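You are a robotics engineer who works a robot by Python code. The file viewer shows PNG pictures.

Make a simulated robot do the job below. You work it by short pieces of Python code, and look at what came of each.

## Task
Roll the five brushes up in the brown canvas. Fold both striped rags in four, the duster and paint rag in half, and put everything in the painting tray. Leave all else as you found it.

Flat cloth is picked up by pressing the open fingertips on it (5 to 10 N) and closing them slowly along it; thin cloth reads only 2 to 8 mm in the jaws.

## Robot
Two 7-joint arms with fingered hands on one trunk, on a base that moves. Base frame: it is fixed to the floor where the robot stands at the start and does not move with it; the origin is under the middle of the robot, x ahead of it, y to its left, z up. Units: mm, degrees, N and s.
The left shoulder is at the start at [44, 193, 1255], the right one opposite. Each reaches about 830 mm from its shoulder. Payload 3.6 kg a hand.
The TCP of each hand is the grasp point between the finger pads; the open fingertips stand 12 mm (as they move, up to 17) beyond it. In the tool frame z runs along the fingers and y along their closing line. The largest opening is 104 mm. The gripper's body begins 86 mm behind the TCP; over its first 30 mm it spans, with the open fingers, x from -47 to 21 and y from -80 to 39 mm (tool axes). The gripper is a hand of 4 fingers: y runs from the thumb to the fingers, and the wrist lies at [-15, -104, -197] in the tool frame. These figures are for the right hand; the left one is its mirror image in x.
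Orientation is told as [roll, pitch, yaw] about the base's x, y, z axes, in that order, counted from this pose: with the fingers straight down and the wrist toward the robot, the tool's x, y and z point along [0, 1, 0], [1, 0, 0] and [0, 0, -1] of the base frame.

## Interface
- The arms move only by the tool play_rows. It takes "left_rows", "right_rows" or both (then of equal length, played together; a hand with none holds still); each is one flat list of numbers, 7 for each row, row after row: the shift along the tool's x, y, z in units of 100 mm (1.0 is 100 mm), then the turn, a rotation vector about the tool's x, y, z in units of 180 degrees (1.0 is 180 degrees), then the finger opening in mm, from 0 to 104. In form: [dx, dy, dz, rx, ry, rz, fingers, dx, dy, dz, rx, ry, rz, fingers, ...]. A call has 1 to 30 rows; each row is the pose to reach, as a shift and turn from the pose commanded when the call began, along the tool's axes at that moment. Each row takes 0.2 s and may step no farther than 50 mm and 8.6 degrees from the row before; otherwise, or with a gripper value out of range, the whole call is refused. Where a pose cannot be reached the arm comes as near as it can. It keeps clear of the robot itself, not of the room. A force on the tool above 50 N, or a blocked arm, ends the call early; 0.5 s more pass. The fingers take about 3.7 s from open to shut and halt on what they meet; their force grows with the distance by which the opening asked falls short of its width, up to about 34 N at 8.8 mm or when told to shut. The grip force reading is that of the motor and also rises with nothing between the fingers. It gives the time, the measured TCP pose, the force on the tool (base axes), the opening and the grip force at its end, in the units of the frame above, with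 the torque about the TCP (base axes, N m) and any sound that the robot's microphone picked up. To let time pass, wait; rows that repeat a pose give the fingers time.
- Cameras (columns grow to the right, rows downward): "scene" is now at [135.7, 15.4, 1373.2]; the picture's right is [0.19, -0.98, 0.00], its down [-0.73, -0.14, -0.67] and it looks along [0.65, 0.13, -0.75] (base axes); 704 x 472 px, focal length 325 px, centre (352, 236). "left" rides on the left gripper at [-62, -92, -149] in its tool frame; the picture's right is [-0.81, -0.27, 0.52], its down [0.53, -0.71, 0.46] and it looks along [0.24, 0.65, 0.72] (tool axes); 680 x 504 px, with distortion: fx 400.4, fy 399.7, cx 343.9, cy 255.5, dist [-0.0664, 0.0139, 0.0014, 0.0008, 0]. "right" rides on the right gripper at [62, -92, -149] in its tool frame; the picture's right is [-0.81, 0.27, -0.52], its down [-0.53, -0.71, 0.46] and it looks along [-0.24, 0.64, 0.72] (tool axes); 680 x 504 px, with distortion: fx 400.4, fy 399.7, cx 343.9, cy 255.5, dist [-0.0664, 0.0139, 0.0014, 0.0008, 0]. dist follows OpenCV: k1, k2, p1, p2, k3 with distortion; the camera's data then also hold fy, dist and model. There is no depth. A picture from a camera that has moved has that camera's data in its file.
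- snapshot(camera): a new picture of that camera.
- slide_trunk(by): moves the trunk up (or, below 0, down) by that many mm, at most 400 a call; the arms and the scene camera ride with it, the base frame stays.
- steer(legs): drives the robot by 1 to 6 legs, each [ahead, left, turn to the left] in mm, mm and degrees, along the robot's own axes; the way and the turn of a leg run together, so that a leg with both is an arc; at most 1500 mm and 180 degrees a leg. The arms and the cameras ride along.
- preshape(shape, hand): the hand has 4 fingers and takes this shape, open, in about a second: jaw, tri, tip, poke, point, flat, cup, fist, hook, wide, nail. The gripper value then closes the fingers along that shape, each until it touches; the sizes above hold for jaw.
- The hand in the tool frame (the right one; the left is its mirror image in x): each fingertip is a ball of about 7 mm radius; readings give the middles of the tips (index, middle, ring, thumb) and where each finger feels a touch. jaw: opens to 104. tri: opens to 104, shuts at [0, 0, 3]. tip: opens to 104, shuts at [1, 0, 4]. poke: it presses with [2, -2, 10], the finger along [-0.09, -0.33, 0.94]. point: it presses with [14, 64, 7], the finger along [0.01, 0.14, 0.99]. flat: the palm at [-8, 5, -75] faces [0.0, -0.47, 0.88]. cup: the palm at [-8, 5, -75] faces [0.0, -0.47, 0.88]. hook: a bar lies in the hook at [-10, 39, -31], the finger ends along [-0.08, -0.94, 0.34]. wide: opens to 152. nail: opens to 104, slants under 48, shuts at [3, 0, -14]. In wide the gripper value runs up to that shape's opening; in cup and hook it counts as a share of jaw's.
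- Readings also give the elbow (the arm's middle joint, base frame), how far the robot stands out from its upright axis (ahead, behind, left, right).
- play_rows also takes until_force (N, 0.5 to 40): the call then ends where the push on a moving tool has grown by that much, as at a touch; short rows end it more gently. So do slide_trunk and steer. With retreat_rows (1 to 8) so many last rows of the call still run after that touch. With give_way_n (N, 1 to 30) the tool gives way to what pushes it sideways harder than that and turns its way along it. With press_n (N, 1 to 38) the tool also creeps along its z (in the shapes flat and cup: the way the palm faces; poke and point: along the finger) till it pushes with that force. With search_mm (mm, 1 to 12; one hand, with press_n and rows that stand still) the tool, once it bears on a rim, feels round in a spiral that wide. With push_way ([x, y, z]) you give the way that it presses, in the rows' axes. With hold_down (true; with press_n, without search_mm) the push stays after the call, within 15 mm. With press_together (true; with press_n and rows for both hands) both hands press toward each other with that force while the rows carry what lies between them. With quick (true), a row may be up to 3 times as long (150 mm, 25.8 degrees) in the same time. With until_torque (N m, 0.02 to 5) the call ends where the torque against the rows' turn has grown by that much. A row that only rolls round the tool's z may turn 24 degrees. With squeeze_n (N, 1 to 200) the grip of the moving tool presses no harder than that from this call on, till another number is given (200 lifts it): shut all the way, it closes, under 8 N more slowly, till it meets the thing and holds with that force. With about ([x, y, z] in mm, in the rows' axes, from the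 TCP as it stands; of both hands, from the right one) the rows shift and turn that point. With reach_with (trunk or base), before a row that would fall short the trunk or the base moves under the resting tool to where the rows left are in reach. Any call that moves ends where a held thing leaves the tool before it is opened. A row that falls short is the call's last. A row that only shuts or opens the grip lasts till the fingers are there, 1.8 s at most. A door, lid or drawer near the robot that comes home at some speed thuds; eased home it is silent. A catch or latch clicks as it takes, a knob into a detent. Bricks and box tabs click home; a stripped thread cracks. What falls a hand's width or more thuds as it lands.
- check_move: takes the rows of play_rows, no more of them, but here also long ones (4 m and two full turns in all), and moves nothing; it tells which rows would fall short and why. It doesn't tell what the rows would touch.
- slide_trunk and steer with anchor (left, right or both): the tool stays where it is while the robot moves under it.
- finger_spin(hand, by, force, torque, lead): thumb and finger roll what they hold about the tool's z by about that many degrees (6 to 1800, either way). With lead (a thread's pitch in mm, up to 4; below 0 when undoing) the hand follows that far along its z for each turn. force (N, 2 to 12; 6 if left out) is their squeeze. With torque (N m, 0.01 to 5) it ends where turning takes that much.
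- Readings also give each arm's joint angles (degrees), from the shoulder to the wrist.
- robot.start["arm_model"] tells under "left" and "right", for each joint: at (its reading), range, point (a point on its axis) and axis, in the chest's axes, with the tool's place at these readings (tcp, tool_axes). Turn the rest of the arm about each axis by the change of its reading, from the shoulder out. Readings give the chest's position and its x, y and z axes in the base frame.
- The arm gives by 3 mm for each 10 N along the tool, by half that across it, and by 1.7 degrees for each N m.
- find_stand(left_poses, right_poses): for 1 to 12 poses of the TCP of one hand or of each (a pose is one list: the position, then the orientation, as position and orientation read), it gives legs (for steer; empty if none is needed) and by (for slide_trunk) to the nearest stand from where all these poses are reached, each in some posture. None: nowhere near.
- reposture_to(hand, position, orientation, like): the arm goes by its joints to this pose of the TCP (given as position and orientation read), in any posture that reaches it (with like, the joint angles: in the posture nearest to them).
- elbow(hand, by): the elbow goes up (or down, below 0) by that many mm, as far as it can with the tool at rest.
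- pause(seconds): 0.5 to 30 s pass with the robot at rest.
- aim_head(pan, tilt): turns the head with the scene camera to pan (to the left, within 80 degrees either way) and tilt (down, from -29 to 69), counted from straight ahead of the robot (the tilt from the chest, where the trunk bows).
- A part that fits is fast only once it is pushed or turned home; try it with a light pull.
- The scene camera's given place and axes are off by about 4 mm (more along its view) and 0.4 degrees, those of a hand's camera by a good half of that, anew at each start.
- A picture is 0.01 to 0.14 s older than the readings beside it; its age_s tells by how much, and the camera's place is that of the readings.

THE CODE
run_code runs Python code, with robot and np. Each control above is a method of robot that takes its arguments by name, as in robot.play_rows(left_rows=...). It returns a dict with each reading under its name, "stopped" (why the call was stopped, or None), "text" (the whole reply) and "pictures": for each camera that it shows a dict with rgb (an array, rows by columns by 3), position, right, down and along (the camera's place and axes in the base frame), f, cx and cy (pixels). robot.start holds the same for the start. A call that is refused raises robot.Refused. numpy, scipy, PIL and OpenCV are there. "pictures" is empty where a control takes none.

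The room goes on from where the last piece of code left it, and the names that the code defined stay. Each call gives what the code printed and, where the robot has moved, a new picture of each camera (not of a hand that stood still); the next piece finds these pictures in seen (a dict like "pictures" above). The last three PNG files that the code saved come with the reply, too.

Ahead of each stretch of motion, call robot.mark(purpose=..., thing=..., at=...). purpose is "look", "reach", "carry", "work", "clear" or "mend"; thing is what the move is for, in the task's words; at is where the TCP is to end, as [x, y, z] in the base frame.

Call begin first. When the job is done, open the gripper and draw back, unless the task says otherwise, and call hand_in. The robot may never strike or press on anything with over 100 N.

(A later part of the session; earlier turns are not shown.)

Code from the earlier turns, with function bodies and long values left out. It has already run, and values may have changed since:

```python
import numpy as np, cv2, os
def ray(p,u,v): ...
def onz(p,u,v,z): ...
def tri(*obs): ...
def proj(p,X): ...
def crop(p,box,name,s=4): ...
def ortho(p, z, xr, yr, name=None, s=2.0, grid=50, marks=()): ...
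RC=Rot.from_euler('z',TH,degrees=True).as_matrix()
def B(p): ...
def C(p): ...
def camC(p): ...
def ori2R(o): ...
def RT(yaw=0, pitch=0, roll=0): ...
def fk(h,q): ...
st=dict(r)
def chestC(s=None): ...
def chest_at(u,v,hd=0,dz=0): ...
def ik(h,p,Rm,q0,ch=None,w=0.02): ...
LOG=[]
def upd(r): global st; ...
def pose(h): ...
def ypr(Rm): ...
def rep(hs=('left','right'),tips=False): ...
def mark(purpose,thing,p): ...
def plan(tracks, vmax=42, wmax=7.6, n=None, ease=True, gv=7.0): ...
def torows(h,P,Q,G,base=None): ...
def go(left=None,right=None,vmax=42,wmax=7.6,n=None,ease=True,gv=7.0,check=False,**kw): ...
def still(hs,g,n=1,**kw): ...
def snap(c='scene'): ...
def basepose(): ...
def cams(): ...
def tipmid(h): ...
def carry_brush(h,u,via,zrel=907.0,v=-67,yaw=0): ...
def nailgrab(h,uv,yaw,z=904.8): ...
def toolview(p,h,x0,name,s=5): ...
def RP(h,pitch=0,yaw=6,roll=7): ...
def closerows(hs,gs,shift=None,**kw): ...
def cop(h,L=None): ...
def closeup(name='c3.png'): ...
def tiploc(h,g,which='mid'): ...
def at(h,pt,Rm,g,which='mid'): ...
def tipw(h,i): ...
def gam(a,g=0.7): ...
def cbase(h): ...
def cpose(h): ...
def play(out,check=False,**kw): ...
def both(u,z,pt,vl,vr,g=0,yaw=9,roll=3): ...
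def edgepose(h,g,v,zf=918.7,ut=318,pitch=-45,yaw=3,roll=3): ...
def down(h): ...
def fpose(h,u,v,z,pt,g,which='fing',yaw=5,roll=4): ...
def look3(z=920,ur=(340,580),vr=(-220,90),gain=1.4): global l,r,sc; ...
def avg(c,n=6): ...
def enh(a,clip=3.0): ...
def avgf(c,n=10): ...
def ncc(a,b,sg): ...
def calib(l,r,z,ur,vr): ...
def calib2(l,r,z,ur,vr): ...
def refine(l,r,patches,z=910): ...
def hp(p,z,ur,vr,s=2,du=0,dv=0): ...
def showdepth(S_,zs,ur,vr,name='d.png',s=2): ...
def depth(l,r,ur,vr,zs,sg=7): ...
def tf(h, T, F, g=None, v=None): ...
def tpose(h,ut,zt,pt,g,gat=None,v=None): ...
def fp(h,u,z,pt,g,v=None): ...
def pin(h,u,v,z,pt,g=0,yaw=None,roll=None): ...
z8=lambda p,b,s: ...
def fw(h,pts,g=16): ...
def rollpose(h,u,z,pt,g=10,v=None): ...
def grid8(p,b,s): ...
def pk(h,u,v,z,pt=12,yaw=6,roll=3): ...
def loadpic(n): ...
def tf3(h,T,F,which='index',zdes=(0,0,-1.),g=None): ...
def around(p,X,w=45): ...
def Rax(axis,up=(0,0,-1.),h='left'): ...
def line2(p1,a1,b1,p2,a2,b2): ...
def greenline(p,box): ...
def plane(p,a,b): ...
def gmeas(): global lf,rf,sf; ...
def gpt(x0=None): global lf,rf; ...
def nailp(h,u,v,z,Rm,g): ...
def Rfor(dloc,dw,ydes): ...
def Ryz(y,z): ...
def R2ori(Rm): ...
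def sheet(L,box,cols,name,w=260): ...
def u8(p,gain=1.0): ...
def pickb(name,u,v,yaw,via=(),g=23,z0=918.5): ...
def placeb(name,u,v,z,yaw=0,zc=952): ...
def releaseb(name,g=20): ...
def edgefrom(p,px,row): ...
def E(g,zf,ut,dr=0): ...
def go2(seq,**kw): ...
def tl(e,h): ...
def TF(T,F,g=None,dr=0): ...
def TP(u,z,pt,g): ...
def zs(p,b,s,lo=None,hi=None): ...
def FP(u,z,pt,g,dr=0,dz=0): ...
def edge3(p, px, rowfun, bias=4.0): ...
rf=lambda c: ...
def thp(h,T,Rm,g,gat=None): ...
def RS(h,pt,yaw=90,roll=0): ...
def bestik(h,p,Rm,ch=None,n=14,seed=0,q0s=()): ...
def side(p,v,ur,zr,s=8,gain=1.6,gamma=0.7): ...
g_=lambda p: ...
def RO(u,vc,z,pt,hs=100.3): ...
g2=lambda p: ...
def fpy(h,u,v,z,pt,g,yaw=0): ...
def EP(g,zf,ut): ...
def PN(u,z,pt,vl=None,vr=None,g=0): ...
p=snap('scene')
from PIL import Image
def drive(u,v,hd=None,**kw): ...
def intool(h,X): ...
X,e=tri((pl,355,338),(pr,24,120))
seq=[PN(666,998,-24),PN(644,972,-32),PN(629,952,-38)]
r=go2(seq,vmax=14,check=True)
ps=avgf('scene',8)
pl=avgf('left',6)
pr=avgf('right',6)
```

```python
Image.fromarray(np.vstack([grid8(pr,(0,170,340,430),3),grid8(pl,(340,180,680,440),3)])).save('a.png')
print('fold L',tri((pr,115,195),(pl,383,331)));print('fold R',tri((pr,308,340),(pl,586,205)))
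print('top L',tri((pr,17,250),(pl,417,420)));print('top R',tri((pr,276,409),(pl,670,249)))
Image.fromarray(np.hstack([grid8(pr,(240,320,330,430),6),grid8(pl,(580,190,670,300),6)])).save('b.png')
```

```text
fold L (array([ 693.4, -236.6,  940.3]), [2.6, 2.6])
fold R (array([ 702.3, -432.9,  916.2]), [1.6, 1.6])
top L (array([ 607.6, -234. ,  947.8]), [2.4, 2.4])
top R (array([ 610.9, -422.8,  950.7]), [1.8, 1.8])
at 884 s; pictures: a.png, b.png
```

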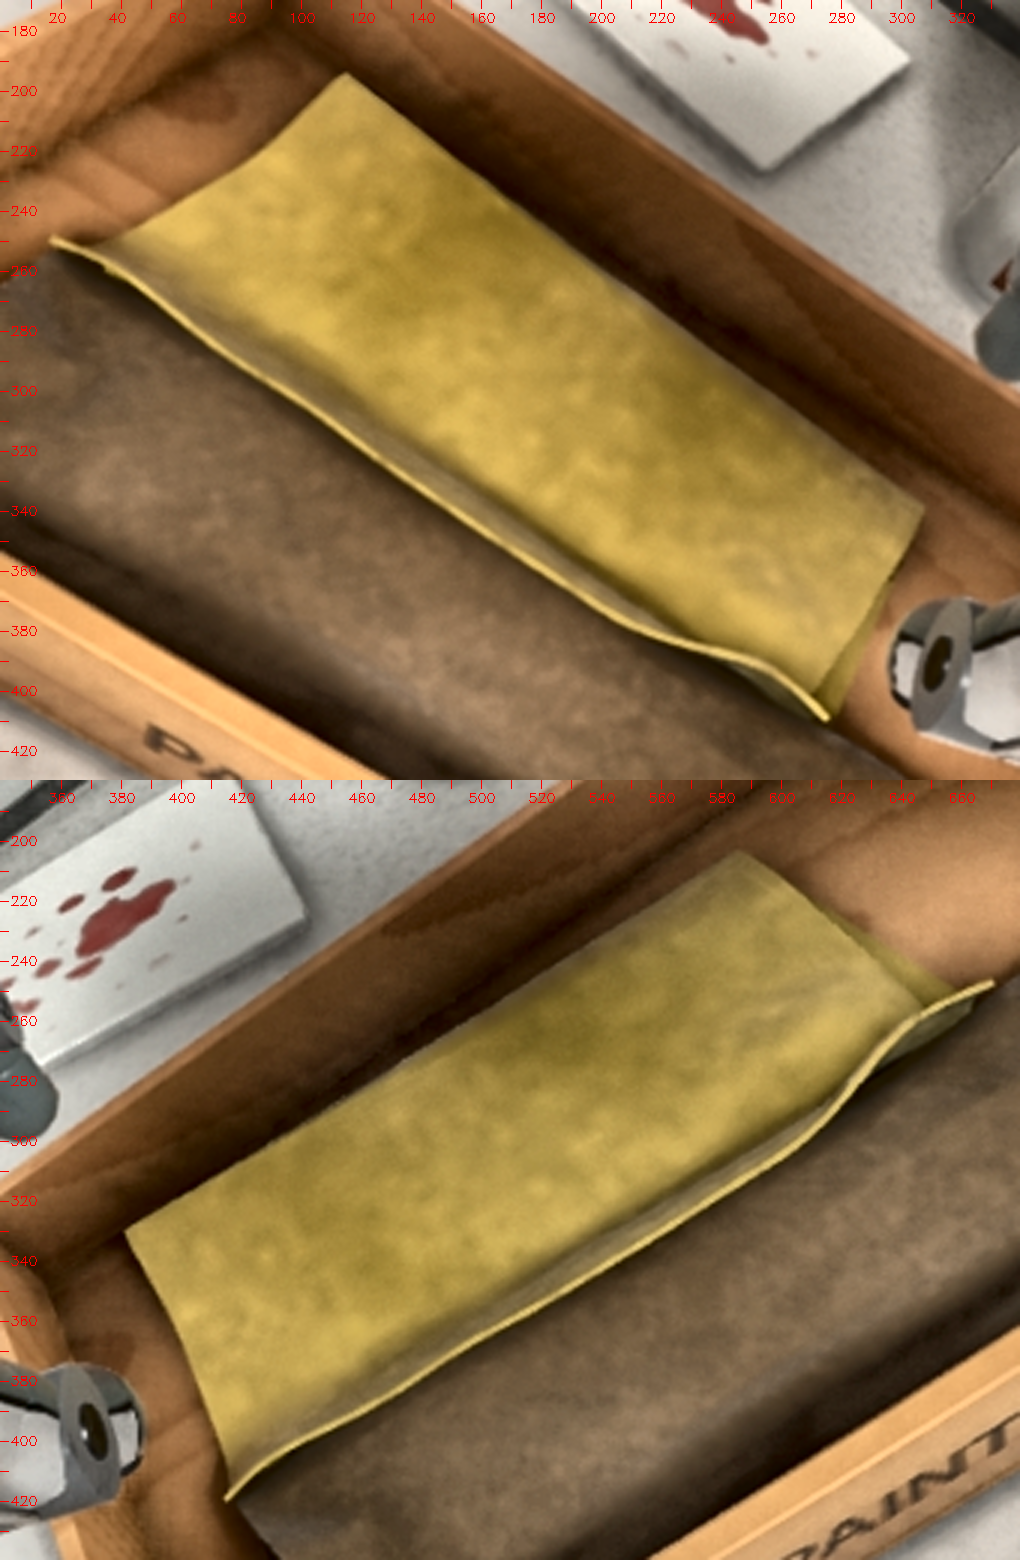

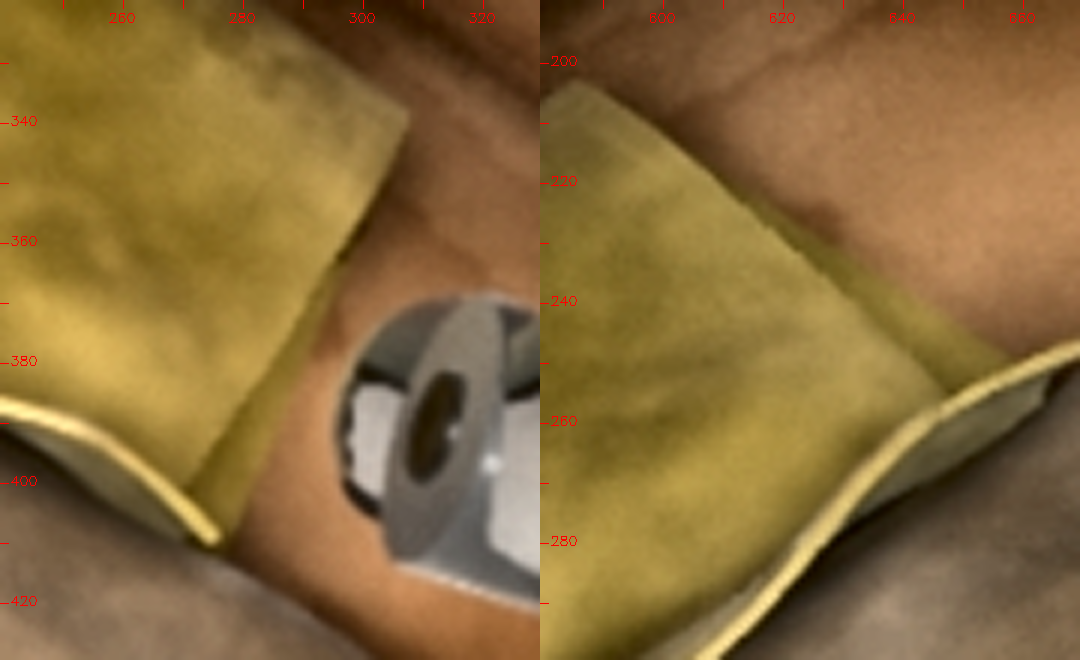

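```python
mark('reach','paint rag',[575,-90,1063])
drive(96,-90)
ps=avgf('scene',8);pl=avgf('left',10)
c=proj(pl,np.array([[650,-236,925.]]))[0];print(c)
x,y=int(c[0]),int(c[1])
Image.fromarray(grid8(pl,(max(x-100,0),max(y-90,0),min(x+100,680),min(y+90,504)),6)).save('a.png')
Image.fromarray(side(pl,-236,(570,730),(900,980),s=7,gain=2)).save('b.png')
```

```text
[-24.210037632665728, 232.01690472425693, 0.0] None (np.float64(102.0), np.float64(-93.9), -0.6)
[646.80315644 189.81225703]
at 886 s; pictures: scene, right, left, a.png, b.png
```

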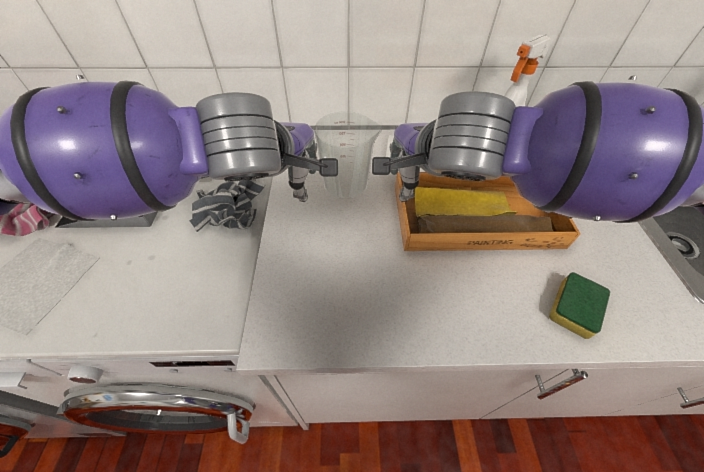

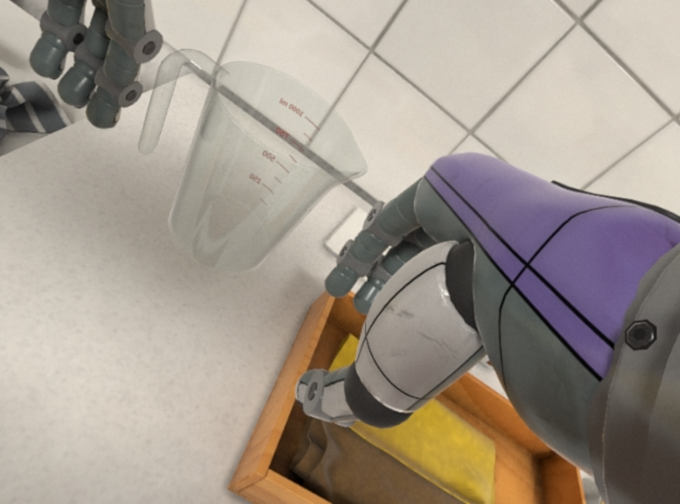

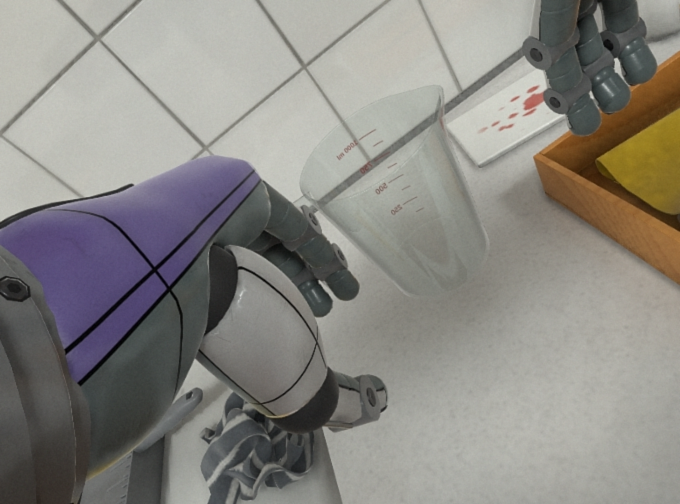

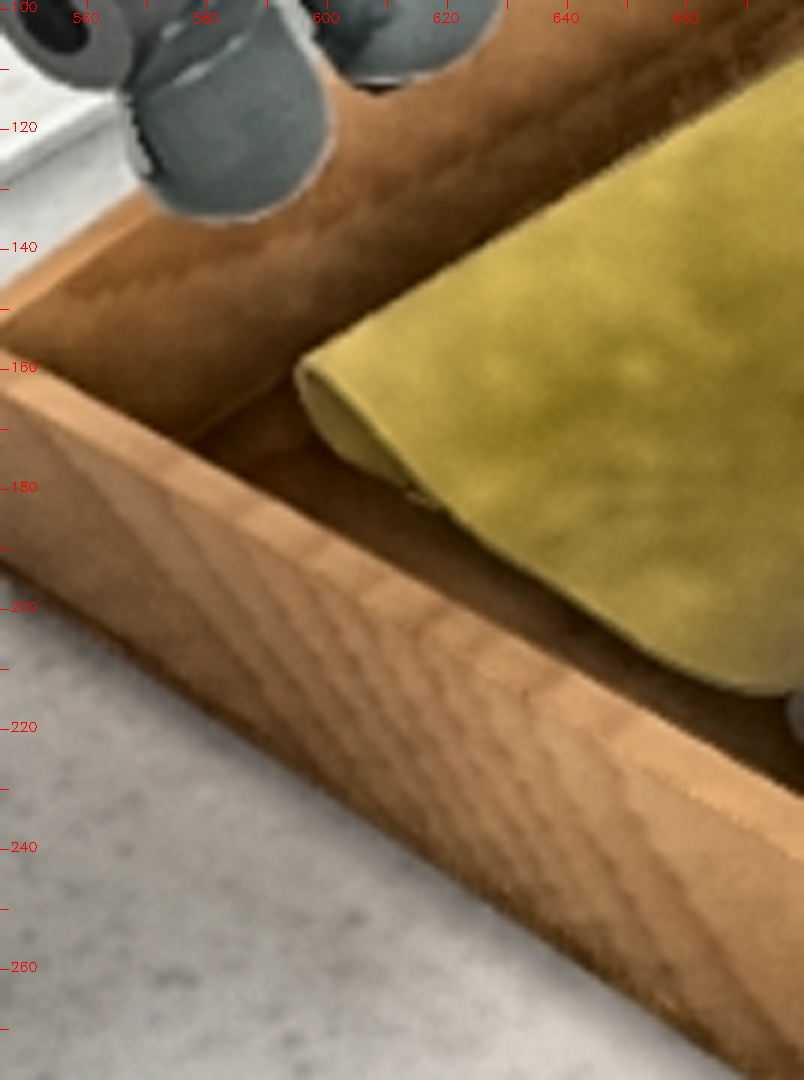

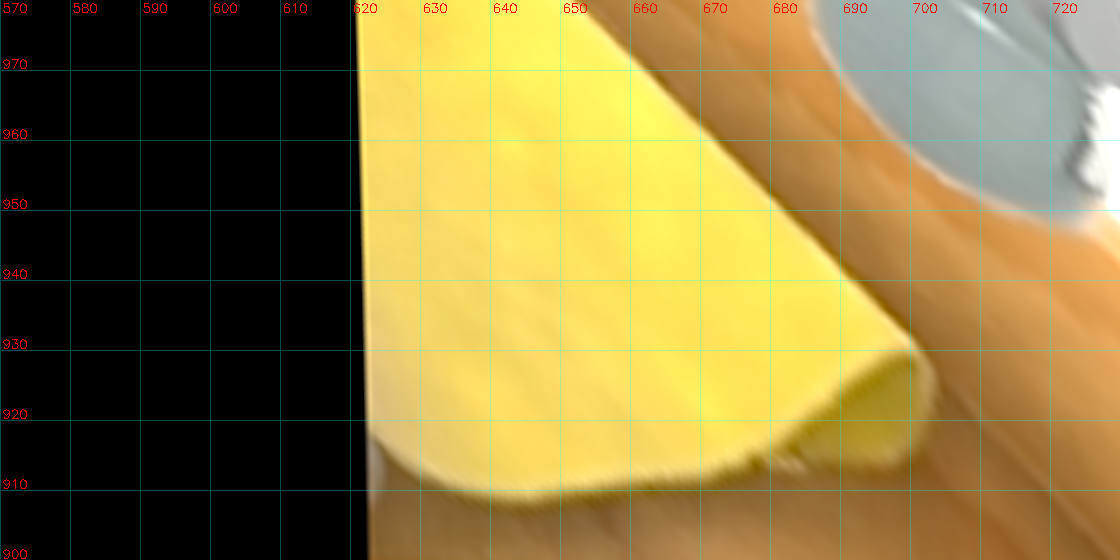

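```python
pr2=avgf('right',10)
def ymask(p):
    a=p['rgb'].astype(np.float32);return (a[...,1]-a[...,2])/(a[...,0]+a[...,1]+a[...,2]+1), a[...,1]/(a[...,0]+1)
Image.fromarray(np.hstack([grid8(pr,(0,180,140,280),5),grid8(pl,(580,140,680,240),5)])).save('a.png')
Image.fromarray(grid8(pr2,(270,310,520,504),5)).save('b.png')
Image.fromarray(grid8(ps,(395,170,535,255),9)).save('c.png')
print(pl['position'],pr['position'],pr2['position'])
```

```text
[ 453.60616038  -69.29142271 1193.8       ] [ 478.30853945 -357.96724863 1195.8       ] [ 455.52610376 -127.74211832 1195.5       ]
at 886 s; pictures: a.png, b.png, c.png
```

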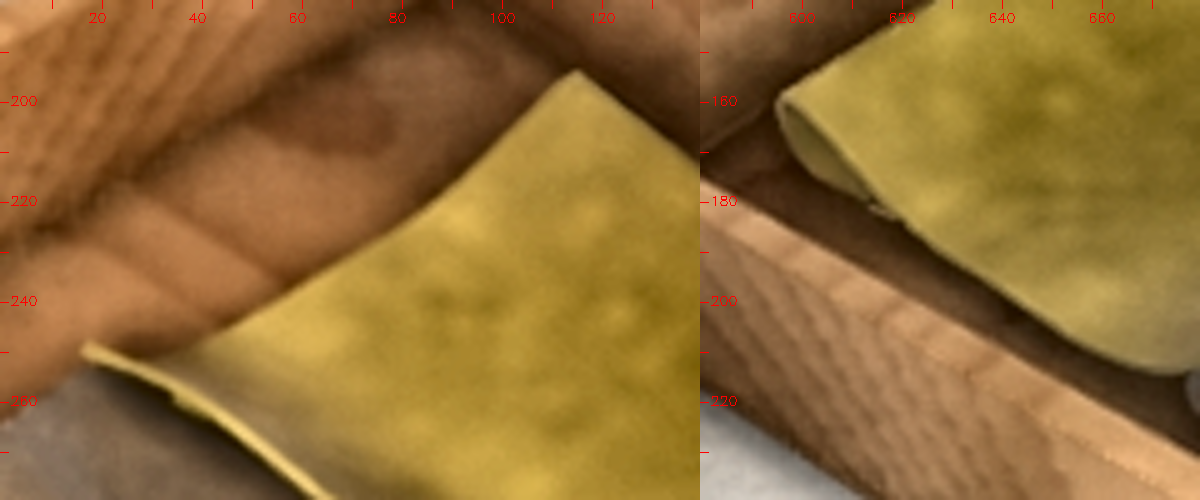

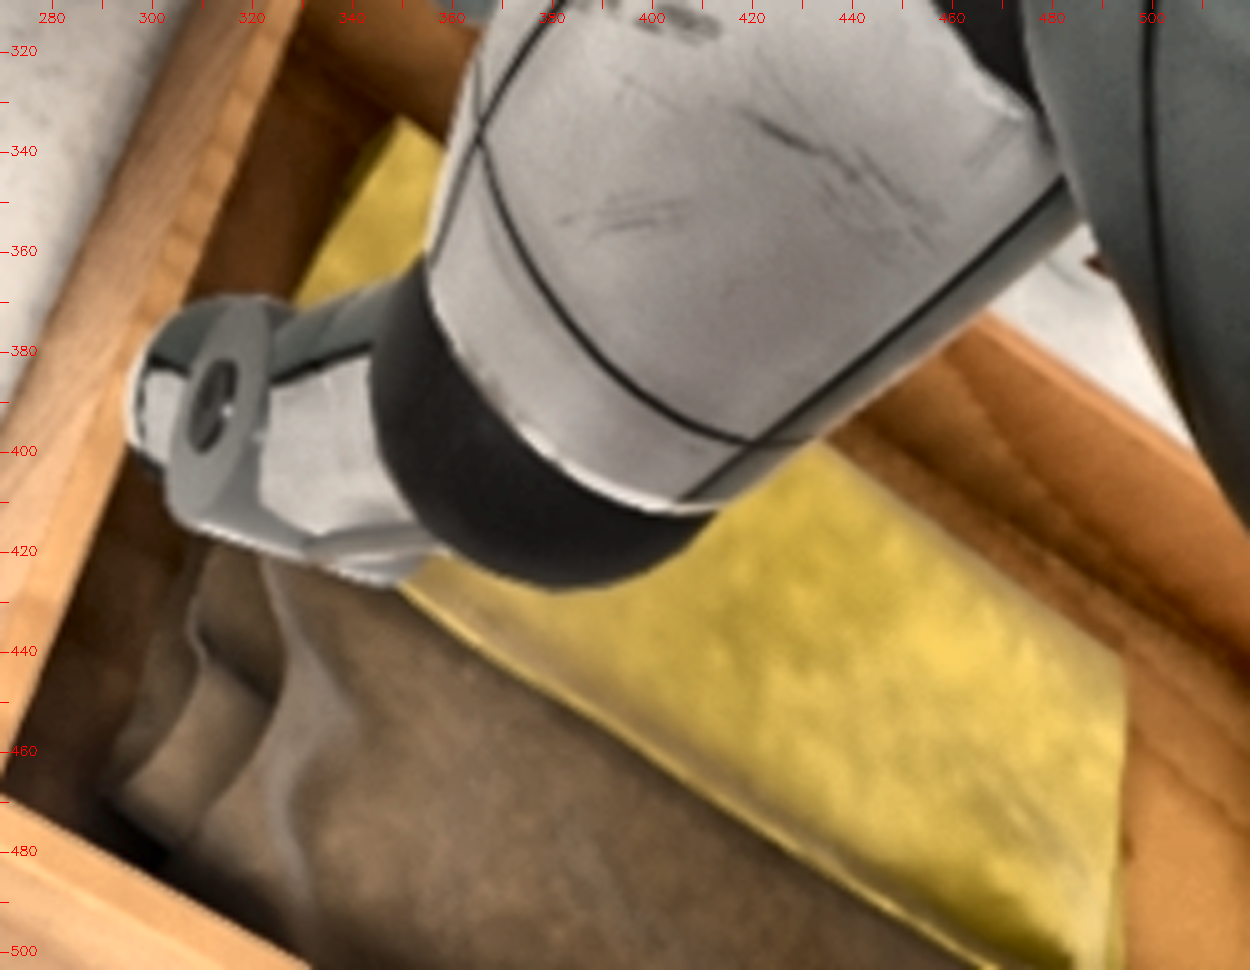

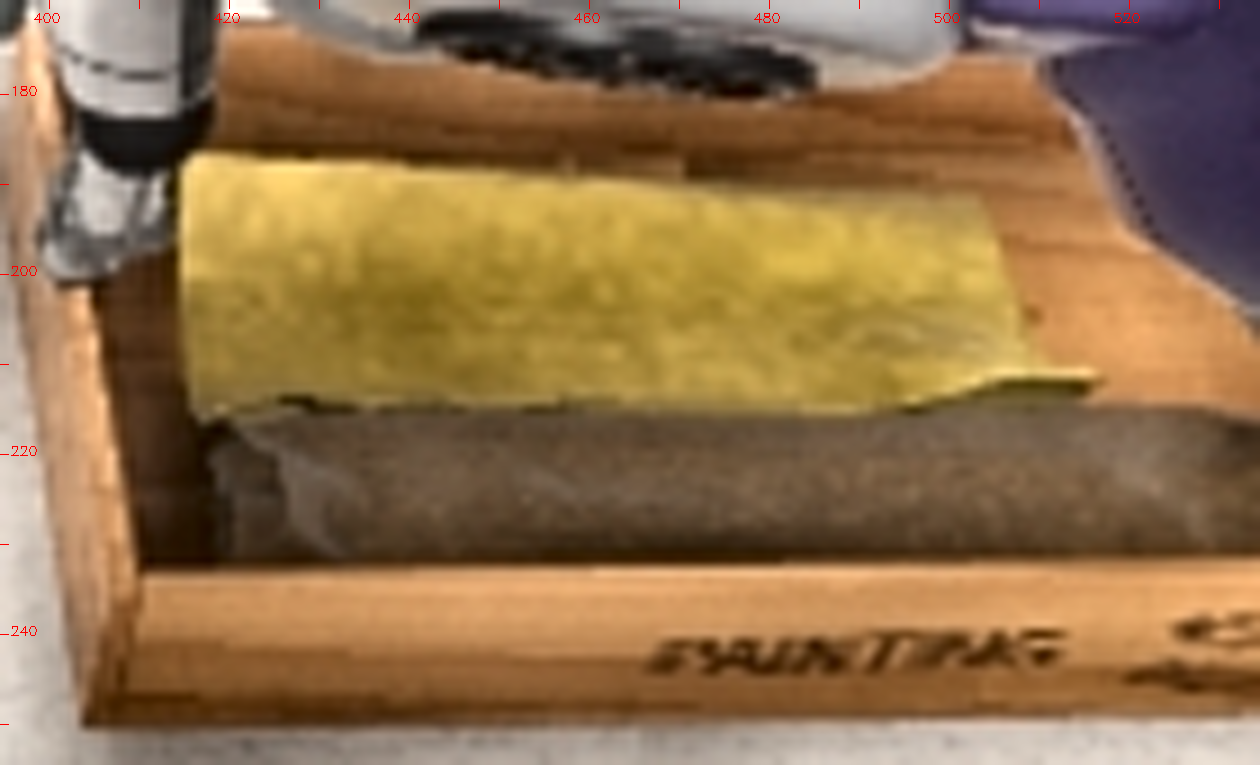

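```python
def match(pa,A,pb,Bp):
    Bp=np.array(Bp,float);s=np.r_[0,np.cumsum(np.linalg.norm(np.diff(Bp,axis=0),axis=1))];t=np.linspace(0,s[-1],200)
    Bd=np.stack([np.interp(t,s,Bp[:,0]),np.interp(t,s,Bp[:,1])],1);out=[]
    for a in A:
        o,d=ray(pa,*a);best=None
        for b in Bd:
            o2,d2=ray(pb,*b);n=np.cross(d,d2);e=abs((o2-o)@n)/np.linalg.norm(n)
            if best is None or e<best[0]: best=(e,b)
        X,e=tri((pa,*a),(pb,*best[1]));out.append(X);print(a,best[1].round(),X,e)
    out=np.array(out);print('len',np.linalg.norm(np.diff(out,axis=0),axis=1).sum());return out
A=[(115,194),(105,203),(95,213),(85,222),(70,231),(55,240),(42,247),(30,251)]
Bp=[(596,158),(603,163),(610,172),(617,181),(625,188),(635,195),(645,202),(655,209),(665,213),(673,214),(679,212)]
E=match(pr,A,pl,Bp)
print(tri((pr,17,249),(ps,417,216.5)))
print(tri((pr,276,409),(ps,517,211.5)))
print(tri((pr,308,340),(pr2,495,443)))
print(onz(pl,614,181,918),onz(pl,604,175,918))
```

```text
(115, 194) [596. 158.] [ 699.  -233.8  935.7] [1.9, 1.9]
(105, 203) [602. 163.] [ 690.3 -233.5  933.4] [0.1, 0.1]
(95, 213) [611. 173.] [ 681.6 -232.7  927.1] [0.1, 0.1]
(85, 222) [618. 182.] [ 673.3 -231.8  922.2] [0.1, 0.1]
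(70, 231) [630. 192.] [ 660.  -230.4  921.1] [0.1, 0.1]
(55, 240) [643. 201.] [ 647.  -229.4  920.7] [0.1, 0.1]
(42, 247) [653. 208.] [ 636.6 -228.3  921. ] [0.1, 0.1]
(30, 251) [662. 212.] [ 627.6 -227.3  924. ] [0.0, 0.0]
len 75.92042682188072
(array([ 616.7, -226.9,  933.5]), [1.7, 1.7])
(array([ 616.3, -424.7,  944.7]), [0.0, 0.0])
(array([ 700. , -432. ,  920.5]), [0.7, 0.7])
[ 680.50792824 -233.46859289  918.        ] [ 691.85782551 -233.83412777  918.        ]
at 886 s; pictures: none, as the robot has not moved
```

```python
mark('reach','paint rag',[505,515,1063])
drive(24,515,0);rep()
ps=avgf('scene',10)
ortho(u8(ps,1.0),853,(340,700),(330,760),'a.png',s=2.5)
```

```text
[-81.18710917225067, 608.4832481706073, 0.6] None (np.float64(19.2), np.float64(521.1), 0.1)
t 892.3 stopped: None
  left [ 497.4  591.8 1062.8] ypr [ -4.9 -10.2  -1.3] w 40.2 gf 0.0 F [ 0.8 -1.1  0.6] q [83, 42, -87, 120, 31, -76, 79] elb [ 272.  899. 1248.]
  right [ 498.1  438.1 1063.1] ypr [ 5.3 -9.9  1.2] w 39.9 gf 0.1 F [ 0.4 -0.1  0. ] q [84, 43, -88, 120, 32, -74, 79] elb [ 268.  134. 1253.]
at 892 s; pictures: scene, right, left, a.png
```

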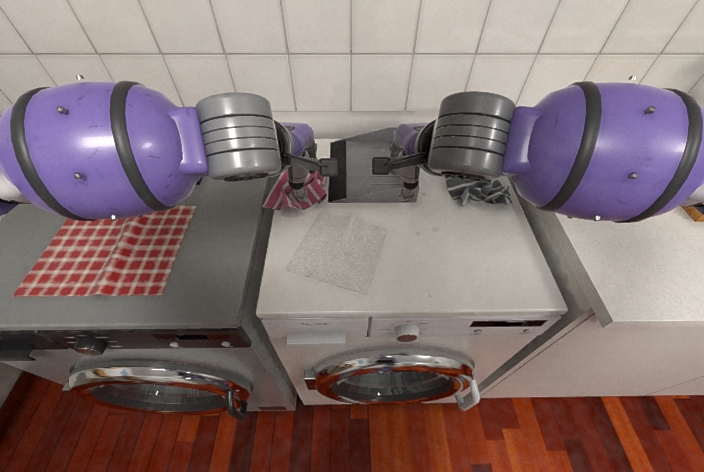

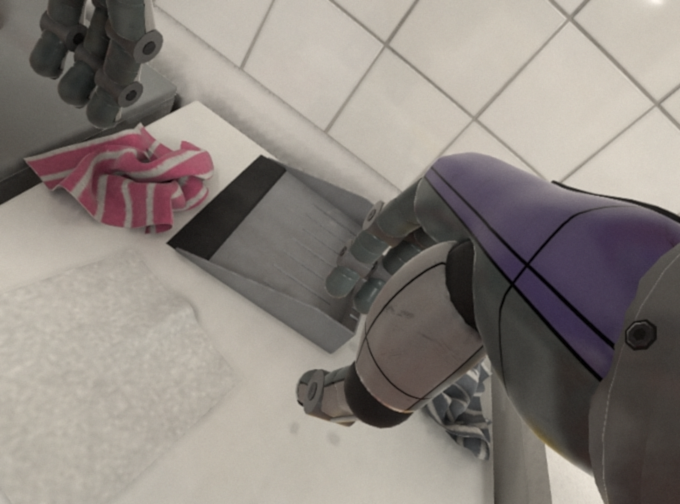

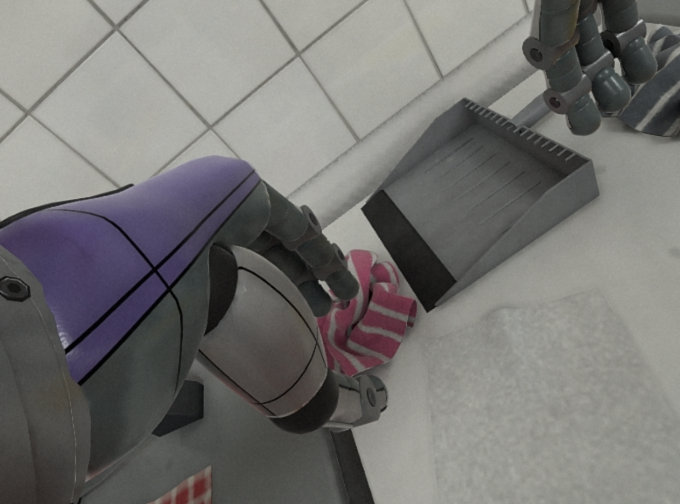

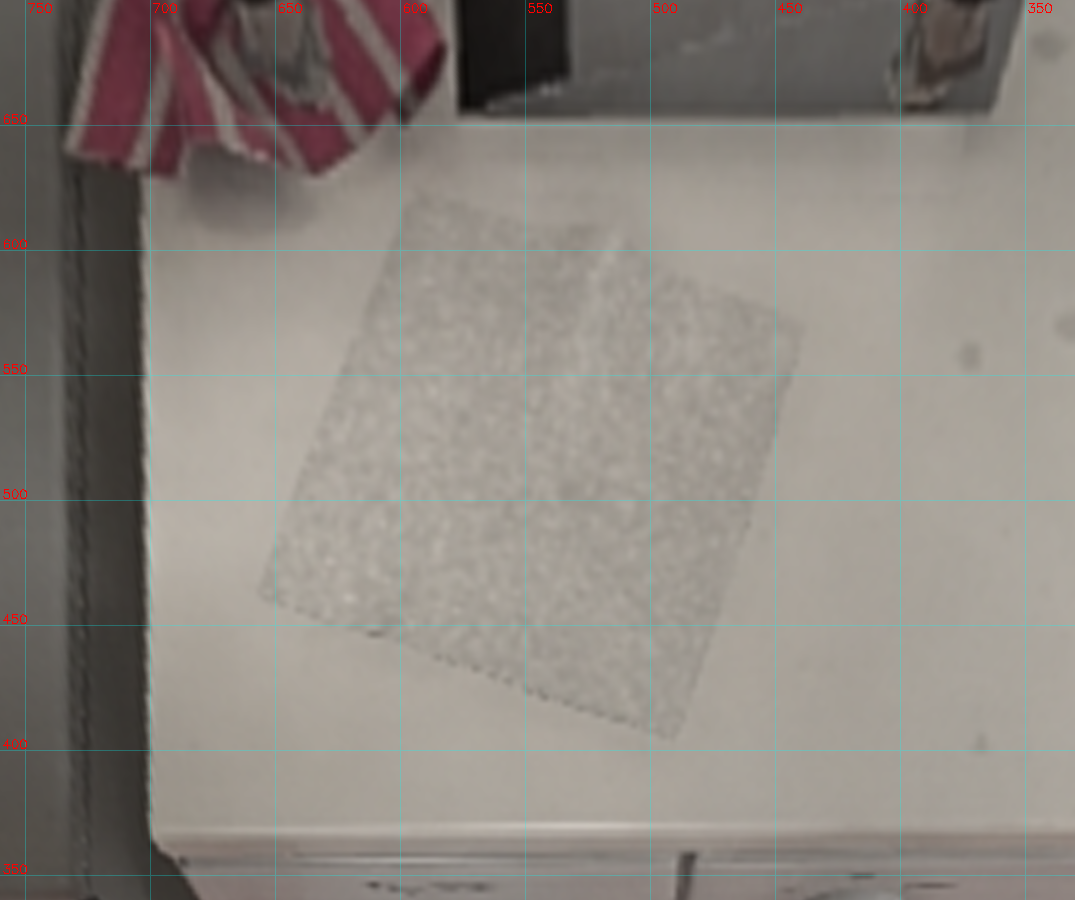

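```python
pl=avgf('left',8);pr=avgf('right',8)
print('FR',onz(pr,243,377,853),onz(pl,601,288,853),onz(ps,387,229.5,853))
print('FL',onz(pr,137,248,853),onz(pl,421,337,853))
for L in LOG[-26:-8]:
    try: print(L['clock'],C(L['left_position']).round(1),C(L['right_position']).round(1),ypr(RC.T@ori2R(L['left_orientation'])),L['left_gripper_width'],L['right_gripper_width'],C(L['left_force']).round(1),L['chest position'][2],np.round(L['left_joint angles']).astype(int).tolist())
    except Exception as e: print('x',e)
for x,y in[(287,331),(345,331),(287,337),(345,337)]:
    o,d=ray(ps,x,y);print([(o+d*(u-o[0])/d[0]).round() for u in(370,345)])
Image.fromarray(grid8(ps,(250,190,450,370),6)).save('a.png')
```

```text
FR [575.34784407 437.07137943 853.        ] [565.88083667 435.60061891 853.        ] [567.93825885 438.82337239 853.        ]
FL [629.82847199 592.7420829  853.        ] [627.01742807 594.66292426 853.        ]
821.6 [ 613.1 -250.  1042. ] [ 614.9 -448.3 1043.1] [-89.7 -26.    0.2] 0.0 0.0 [ 0.7 -1.2  0.3] 1312.4 [97, 42, -115, 73, -9, 54, 77]
824.4 [ 634.4 -252.7  978.9] [ 634.3 -450.9  979.7] [-90.2 -26.1   0.1] 0.0 0.0 [ 0.6 -1.   0.2] 1312.4 [86, 34, -112, 56, -8, 60, 70]
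826.2 [ 595.8 -251.7  971. ] [ 596.  -452.3  972. ] [-90.2 -26.1   0.1] 0.0 0.0 [ 0.6 -1.4  0.2] 1312.4 [87, 41, -113, 70, -9, 53, 70]
828.4 [ 588.2 -250.4  948.6] [ 588.7 -451.8  949.9] [-89.7 -25.6   0. ] 0.0 0.0 [ 0.7 -1.5  1.1] 1312.4 [84, 41, -113, 69, -9, 51, 68]
830.3 [ 588.4 -254.3  954.1] [ 587.5 -443.8  954.2] [-89.8 -25.2  -0.3] 19.6 21.7 [ 0.7 -0.8  0.3] 1312.4 [85, 41, -113, 70, -10, 51, 69]
833.4 [ 585.1 -211.8 1025.3] [ 585.6 -498.7 1026.4] [-90.2 -23.9   0.1] 25.2 24.8 [ 0.5 -1.   0.5] 1312.5 [97, 49, -118, 78, -12, 54, 75]
834.7 [ 627.8 -222.8 1011.9] [ 627.2 -487.  1012.1] [-90.  -16.1  -0.2] 21.0 19.9 [ 0.4 -1.   0.2] 1312.5 [98, 38, -120, 66, -15, 56, 80]
837.7 [ 510.  -169.4 1030.3] [ 509.7 -541.4 1029.2] [-10.  -20.3  -3. ] 39.5 37.4 [ 0.5 -0.9  0.5] 1312.1 [104, 72, -132, 141, -3, -54, 100]
843.4 [ 398.   446.6 1029.9] [ 403.3   75.4 1028.9] [ -9.2 -20.2  -3. ] 39.5 37.4 [ 0.9 -1.1  0.7] 1312.1 [104, 71, -132, 141, -3, -54, 100]
845.7 [409.3 324.2 876. ] [446.9 176.3 875.5] [ 7.9  5.9 -3.5] 39.5 37.8 [ 0.3 -0.9  0.8] 1312.0 [81, 31, -116, 110, 28, -69, 111]
846.6 [409.5 324.7 873. ] [446.7 176.  872.1] [ 7.9  6.  -3.6] 39.5 37.8 [ 0.2 -0.9  0.7] 1312.0 [81, 31, -116, 110, 28, -68, 111]
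847.9 [409.2 324.5 865.9] [446.  177.4 866.5] [ 7.9  5.9 -3.5] 39.9 38.8 [ 0.2 -0.7  1.1] 1311.9 [80, 31, -116, 109, 27, -68, 111]
851.4 [356.1 326.6 865.3] [355.1 171.4 865.4] [-5.9  5.6 -2.1] 40.2 39.9 [ 1.2 -0.6  4.2] 1311.9 [80, 35, -121, 119, 20, -66, 105]
854.5 [364.8 325.7 852.2] [364.8 173.  851.5] [ -6.9 -44.3   2.6] 18.2 16.4 [ 1.6 -0.8  1.7] 1312.0 [50, 30, -122, 103, -52, -94, 120]
856.9 [357.  325.9 860.7] [357.8 172.7 859.7] [ -7.5 -44.6   3.4] 0.0 7.7 [ 1.7 -0.7  0.5] 1311.9 [49, 32, -120, 106, -54, -94, 117]
858.0 [357.  325.8 860.6] [357.8 173.1 859.8] [ -7.5 -44.6   3.3] 0.0 3.5 [ 1.6 -1.7  0.8] 1311.9 [49, 32, -120, 106, -54, -94, 117]
861.6 [ 489.6  326.9 1168.4] [ 489.6  173.9 1168.9] [ -5.  -18.4  -0.4] 0.0 3.1 [ 0.8 -1.6  0.6] 1312.0 [97, 42, -86, 127, 37, -82, 82]
868.2 [ 592.9 -264.  1168.9] [ 589.3 -417.3 1168.5] [ -6.6 -18.5  -0.4] 0.0 3.1 [ 0.8 -1.9  0.8] 1312.0 [97, 42, -86, 127, 37, -82, 82]
[array([370., 656., 756.]), array([345., 643., 818.])]
[array([370., 533., 755.]), array([345., 532., 818.])]
[array([370., 662., 721.]), array([345., 648., 787.])]
[array([370., 534., 721.]), array([345., 532., 787.])]
at 892 s; pictures: a.png
```

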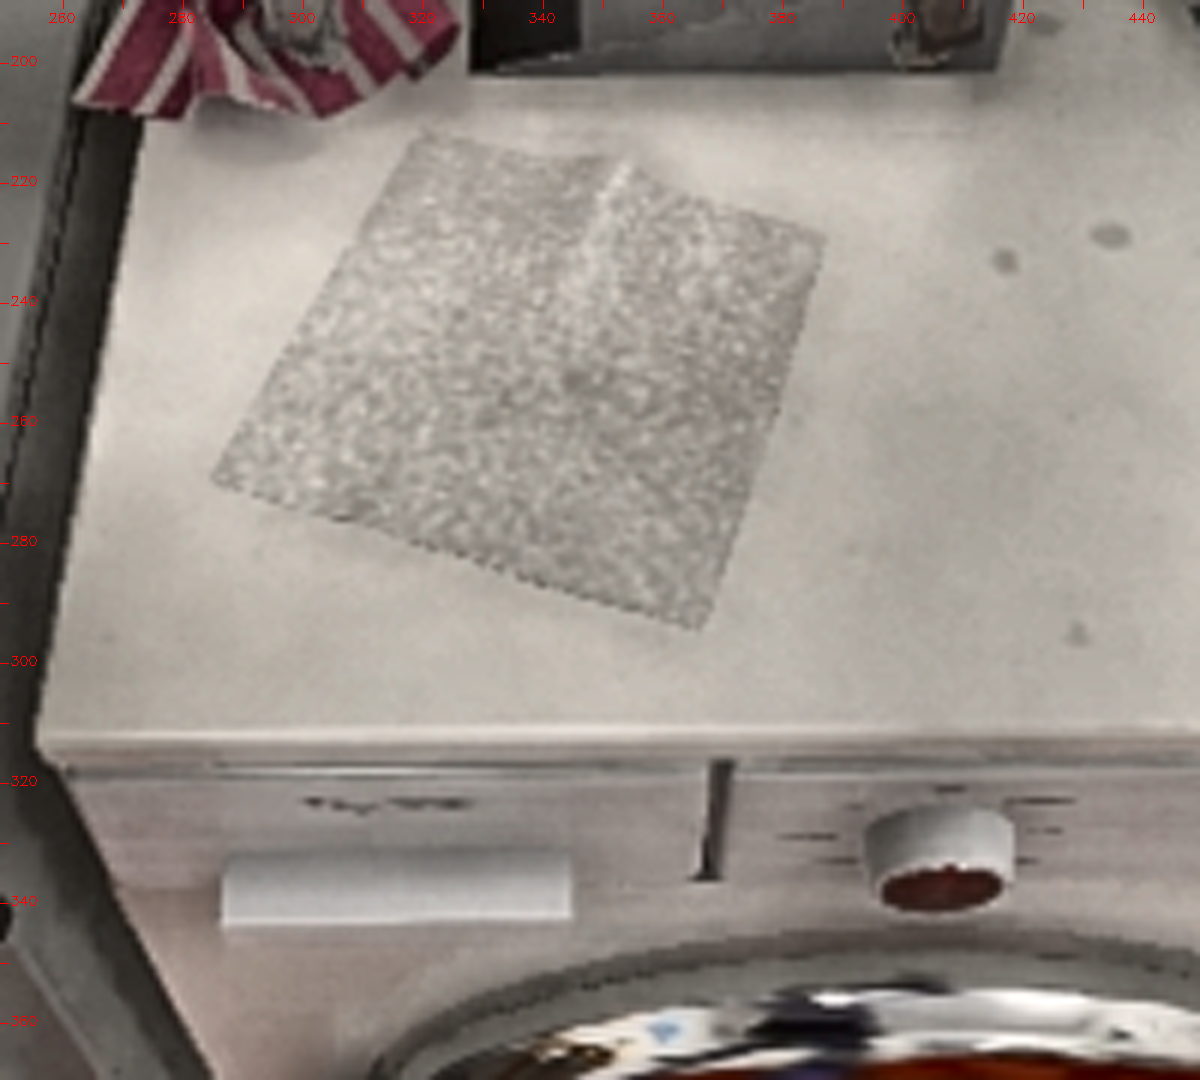

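```python
print(onz(p,352,309.5,851),onz(ps,352,311.5,851),onz(ps,440,311,851))
YR=[6,3]
M=np.array([430,573.5]);a=np.radians(-18.8);n_=np.array([np.cos(a),np.sin(a)]);t_=np.array([-np.sin(a),np.cos(a)])
def FF(c,z,pt,g,yaw,half=68):
    a=np.radians(yaw);t=np.array([-np.sin(a),np.cos(a)]);c=np.array(c,float)
    return dict(left=fpy('left',*(c+half*t),z,pt,g,yaw),right=fpy('right',*(c-half*t),z,pt,g,yaw))
c0=M+32*n_
def camgap(s):
    L=s['left'][0]+s['left'][1]@np.array([-62,-92,-149.]);R_=s['right'][0]+s['right'][1]@np.array([62,-92,-149.]);return np.linalg.norm(L-R_).round(1)
print(c0,camgap(FF(c0,870,6,40,-18.8)),camgap(FF((381,545),857,6,40,0)))
mark('reach','paint rag',[c0[0]-25,c0[1],866])
seq=[FF(c0+[15,-8],930,2,40,-14),FF(c0,866,6,40,-18.8)]
r=go2(seq,vmax=34,check=True)
if 'every row' in r['text']:
    go2(seq,vmax=34);rep(tips=True)
```

```text
[374.50159575 262.84532659 851.        ] [369.86087562 518.31907398 851.        ] [370.55239117 351.70300401 851.        ]
[460.29277632 563.18749775] 48.7 48.7
8 rows; every row is in reach
left fingertips at the last pose, as now bent (base frame): [[267.0, 737.0, 867.0], [269.0, 753.0, 865.0], [272.0, 770.0, 868.0], [214.0, 749.0, 873.0]]
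right fingertips at the last pose, as now bent (base frame): [[265.0, 617.0, 867.0], [266.0, 600.0, 866.0], [269.0, 583.0, 868.0], [212.0, 606.0, 873.0]]
t 894.4 stopped: None
  left [456.8 637.4 872.8] ypr [-24.8   5.9  -3.7] w 40.6 gf 0.1 F [ 0.5 -0.9  0.8] q [72, 45, -99, 100, 43, -42, 52] elb [ 243.  913. 1202.]
    tips [[-6.0, 26.9, 4.4], [11.5, 27.0, 3.2], [28.6, 26.6, 0.0], [-0.4, -28.0, 2.6]] -> [[478.1, 620.6, 866.1], [485.6, 636.5, 866.1], [492.6, 652.3, 868.2], [431.1, 648.7, 873.1]] {}
  right [412.5 507.2 872.9] ypr [-12.8   5.7   3.7] w 39.9 gf 0.2 F [0.3 0.1 0.5] q [64, 25, -95, 105, 23, -82, 103] elb [ 272.  222. 1143.]
    tips [[6.5, 26.7, 3.6], [-11.0, 26.8, 4.2], [-28.2, 28.1, 0.6], [-0.8, -27.1, 3.6]] -> [[439.6, 507.9, 867.1], [435.7, 490.9, 865.4], [433.3, 473.6, 867.7], [385.8, 512.7, 872.0]] {}
  extra {"left joints allow a turn about the tool's z of": [20.0, -170.0], "right joints allow a turn about the tool's z of": [100.0, -80.0]}
at 894 s; pictures: scene, right, left
```

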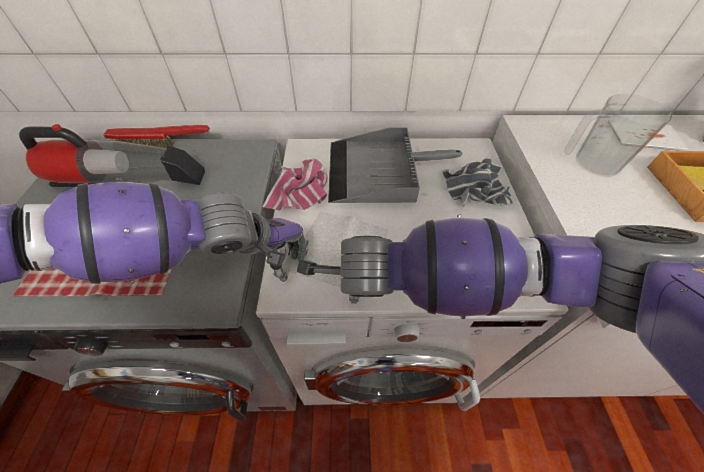

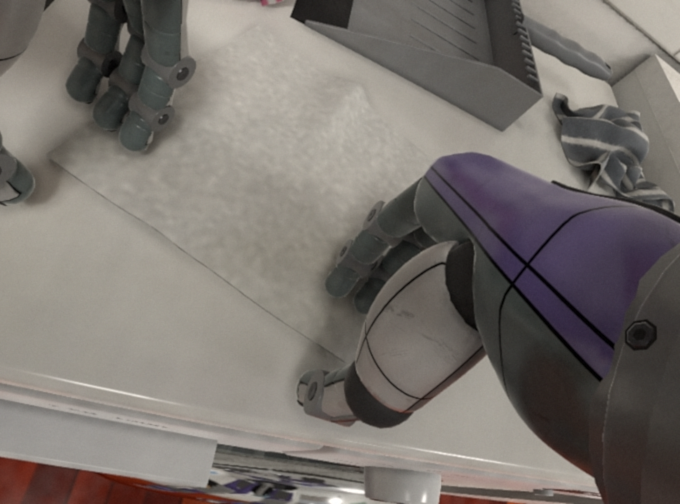

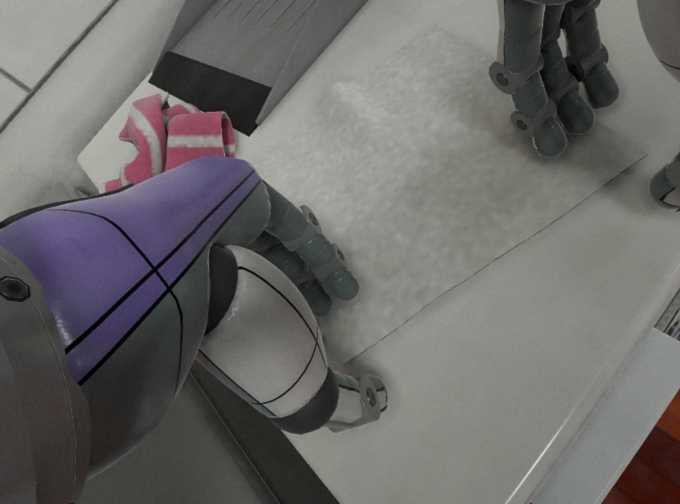

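```python
pl=avgf('left',6);pr=avgf('right',6)
print('NL',onz(pr,50,158,853),'NR',onz(pl,647,154,853))
print('edge',onz(pr,210,269,853),onz(pl,500,257,853))
a=ortho(u8(pr,1.3),852,(340,520),(440,700),'a.png',s=4,grid=10);b=ortho(u8(pl,1.3),852,(340,520),(440,700),'b.png',s=4,grid=10)
```

```text
NL [460.48812937 653.4223205  853.        ] NR [402.14652018 489.20783121 853.        ]
edge [431.99151423 569.3932107  853.        ] [427.63594055 565.69287068 853.        ]
at 894 s; pictures: a.png, b.png
```

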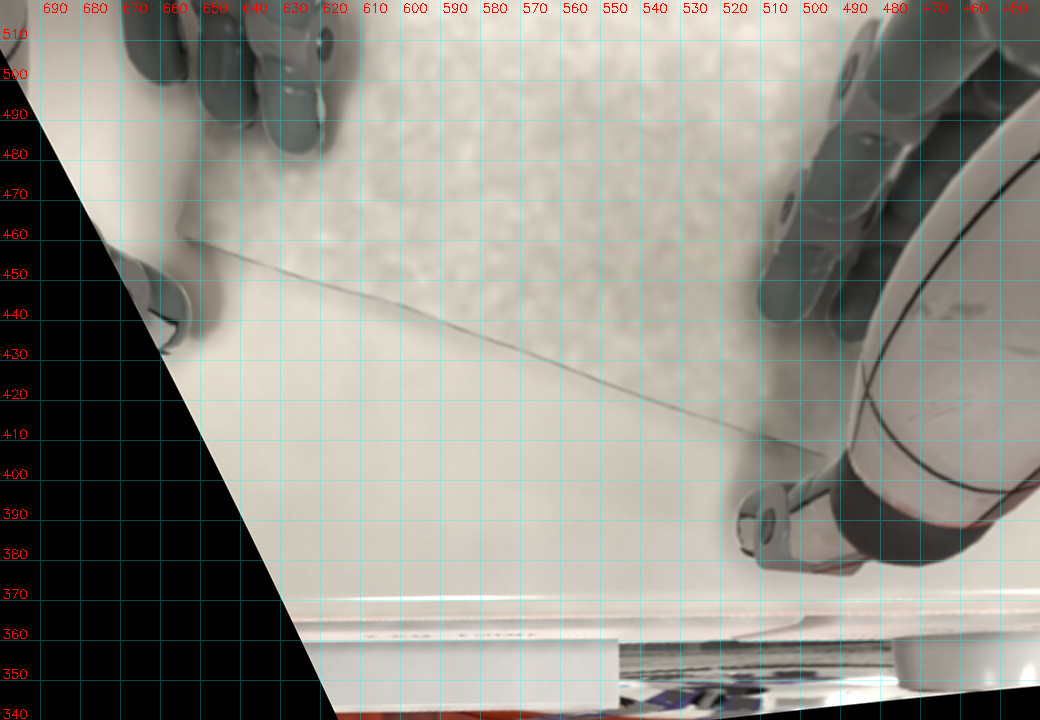

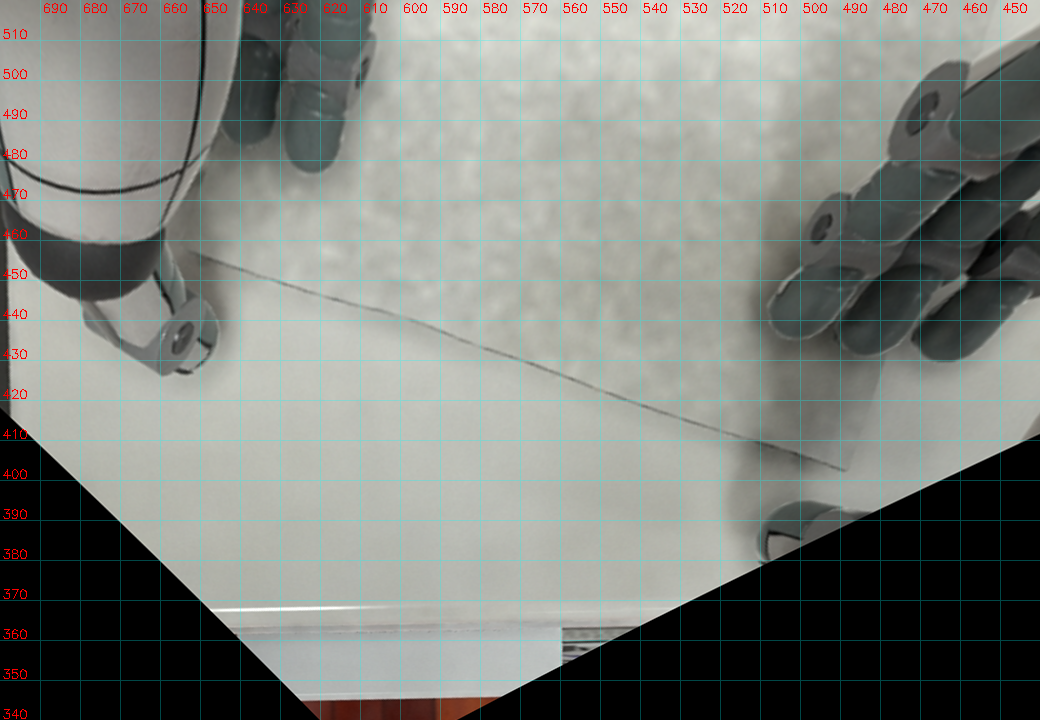

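```python
c1=c0+3*n_-2*t_
mark('work','paint rag',[356,545,865])
go2([FF(c1,862,6,40,-18.8),FF(c1,857.6,6,40,-18.8)],n=3,ease=False)
rep()
fz=[C(st[h+'_force'])[2] for h in('left','right')]
if min(fz)>2.0 and max(fz)<12:
    seq=[FF(c1+(np.array([381.5,548])-c1)*k,857.6,6,40,-18.8*(1-min(1,k*1.25))) for k in(0.4,0.8,1.0)]
    go2(seq,vmax=7.5);rep(tips=True)
```

```text
t 895.3 stopped: None
  left [460.1 633.3 865.5] ypr [-24.8   5.8  -3.6] w 40.6 gf 0.1 F [ 0.7 -0.4  2.9] q [72, 44, -99, 98, 42, -41, 52] elb [ 246.  907. 1197.]
  right [416.4 503.9 866. ] ypr [-12.8   6.1   3.5] w 39.9 gf 0.0 F [ 0.4 -0.2  3. ] q [64, 25, -95, 103, 23, -81, 102] elb [ 270.  221. 1142.]
  extra {"left joints allow a turn about the tool's z of": [20.0, -160.0], "right joints allow a turn about the tool's z of": [110.0, -80.0]}
t 898.8 stopped: None
  left [355.4 617.5 865.9] ypr [-6.3  6.  -3.3] w 40.6 gf 0.0 F [ 0.8 -0.8  1.7] q [58, 47, -95, 121, 17, -68, 85] elb [ 207.  921. 1159.]
    tips [[-6.0, 26.9, 4.4], [10.9, 27.7, 3.7], [28.6, 26.6, 0.0], [-0.4, -28.0, 2.6]] -> [[380.8, 608.4, 859.1], [383.5, 625.1, 858.7], [384.6, 643.0, 861.5], [327.4, 620.0, 866.3]] {}
  right [354.3 479.3 866.1] ypr [6.1 5.9 3.5] w 40.2 gf 0.1 F [1.  0.1 2.3] q [64, 36, -102, 117, 18, -73, 93] elb [ 248.  168. 1154.]
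    tips [[6.5, 26.7, 3.6], [-10.1, 27.2, 3.7], [-28.2, 28.1, 0.6], [0.0, -28.3, 2.5]] -> [[379.7, 488.7, 860.2], [381.8, 472.3, 859.0], [384.8, 454.3, 860.9], [326.0, 476.4, 866.5]] {}
  extra {"left joints allow a turn about the tool's z of": [60.0, -100.0], "right joints allow a turn about the tool's z of": [100.0, -70.0]}
at 899 s; pictures: scene, right, left
```

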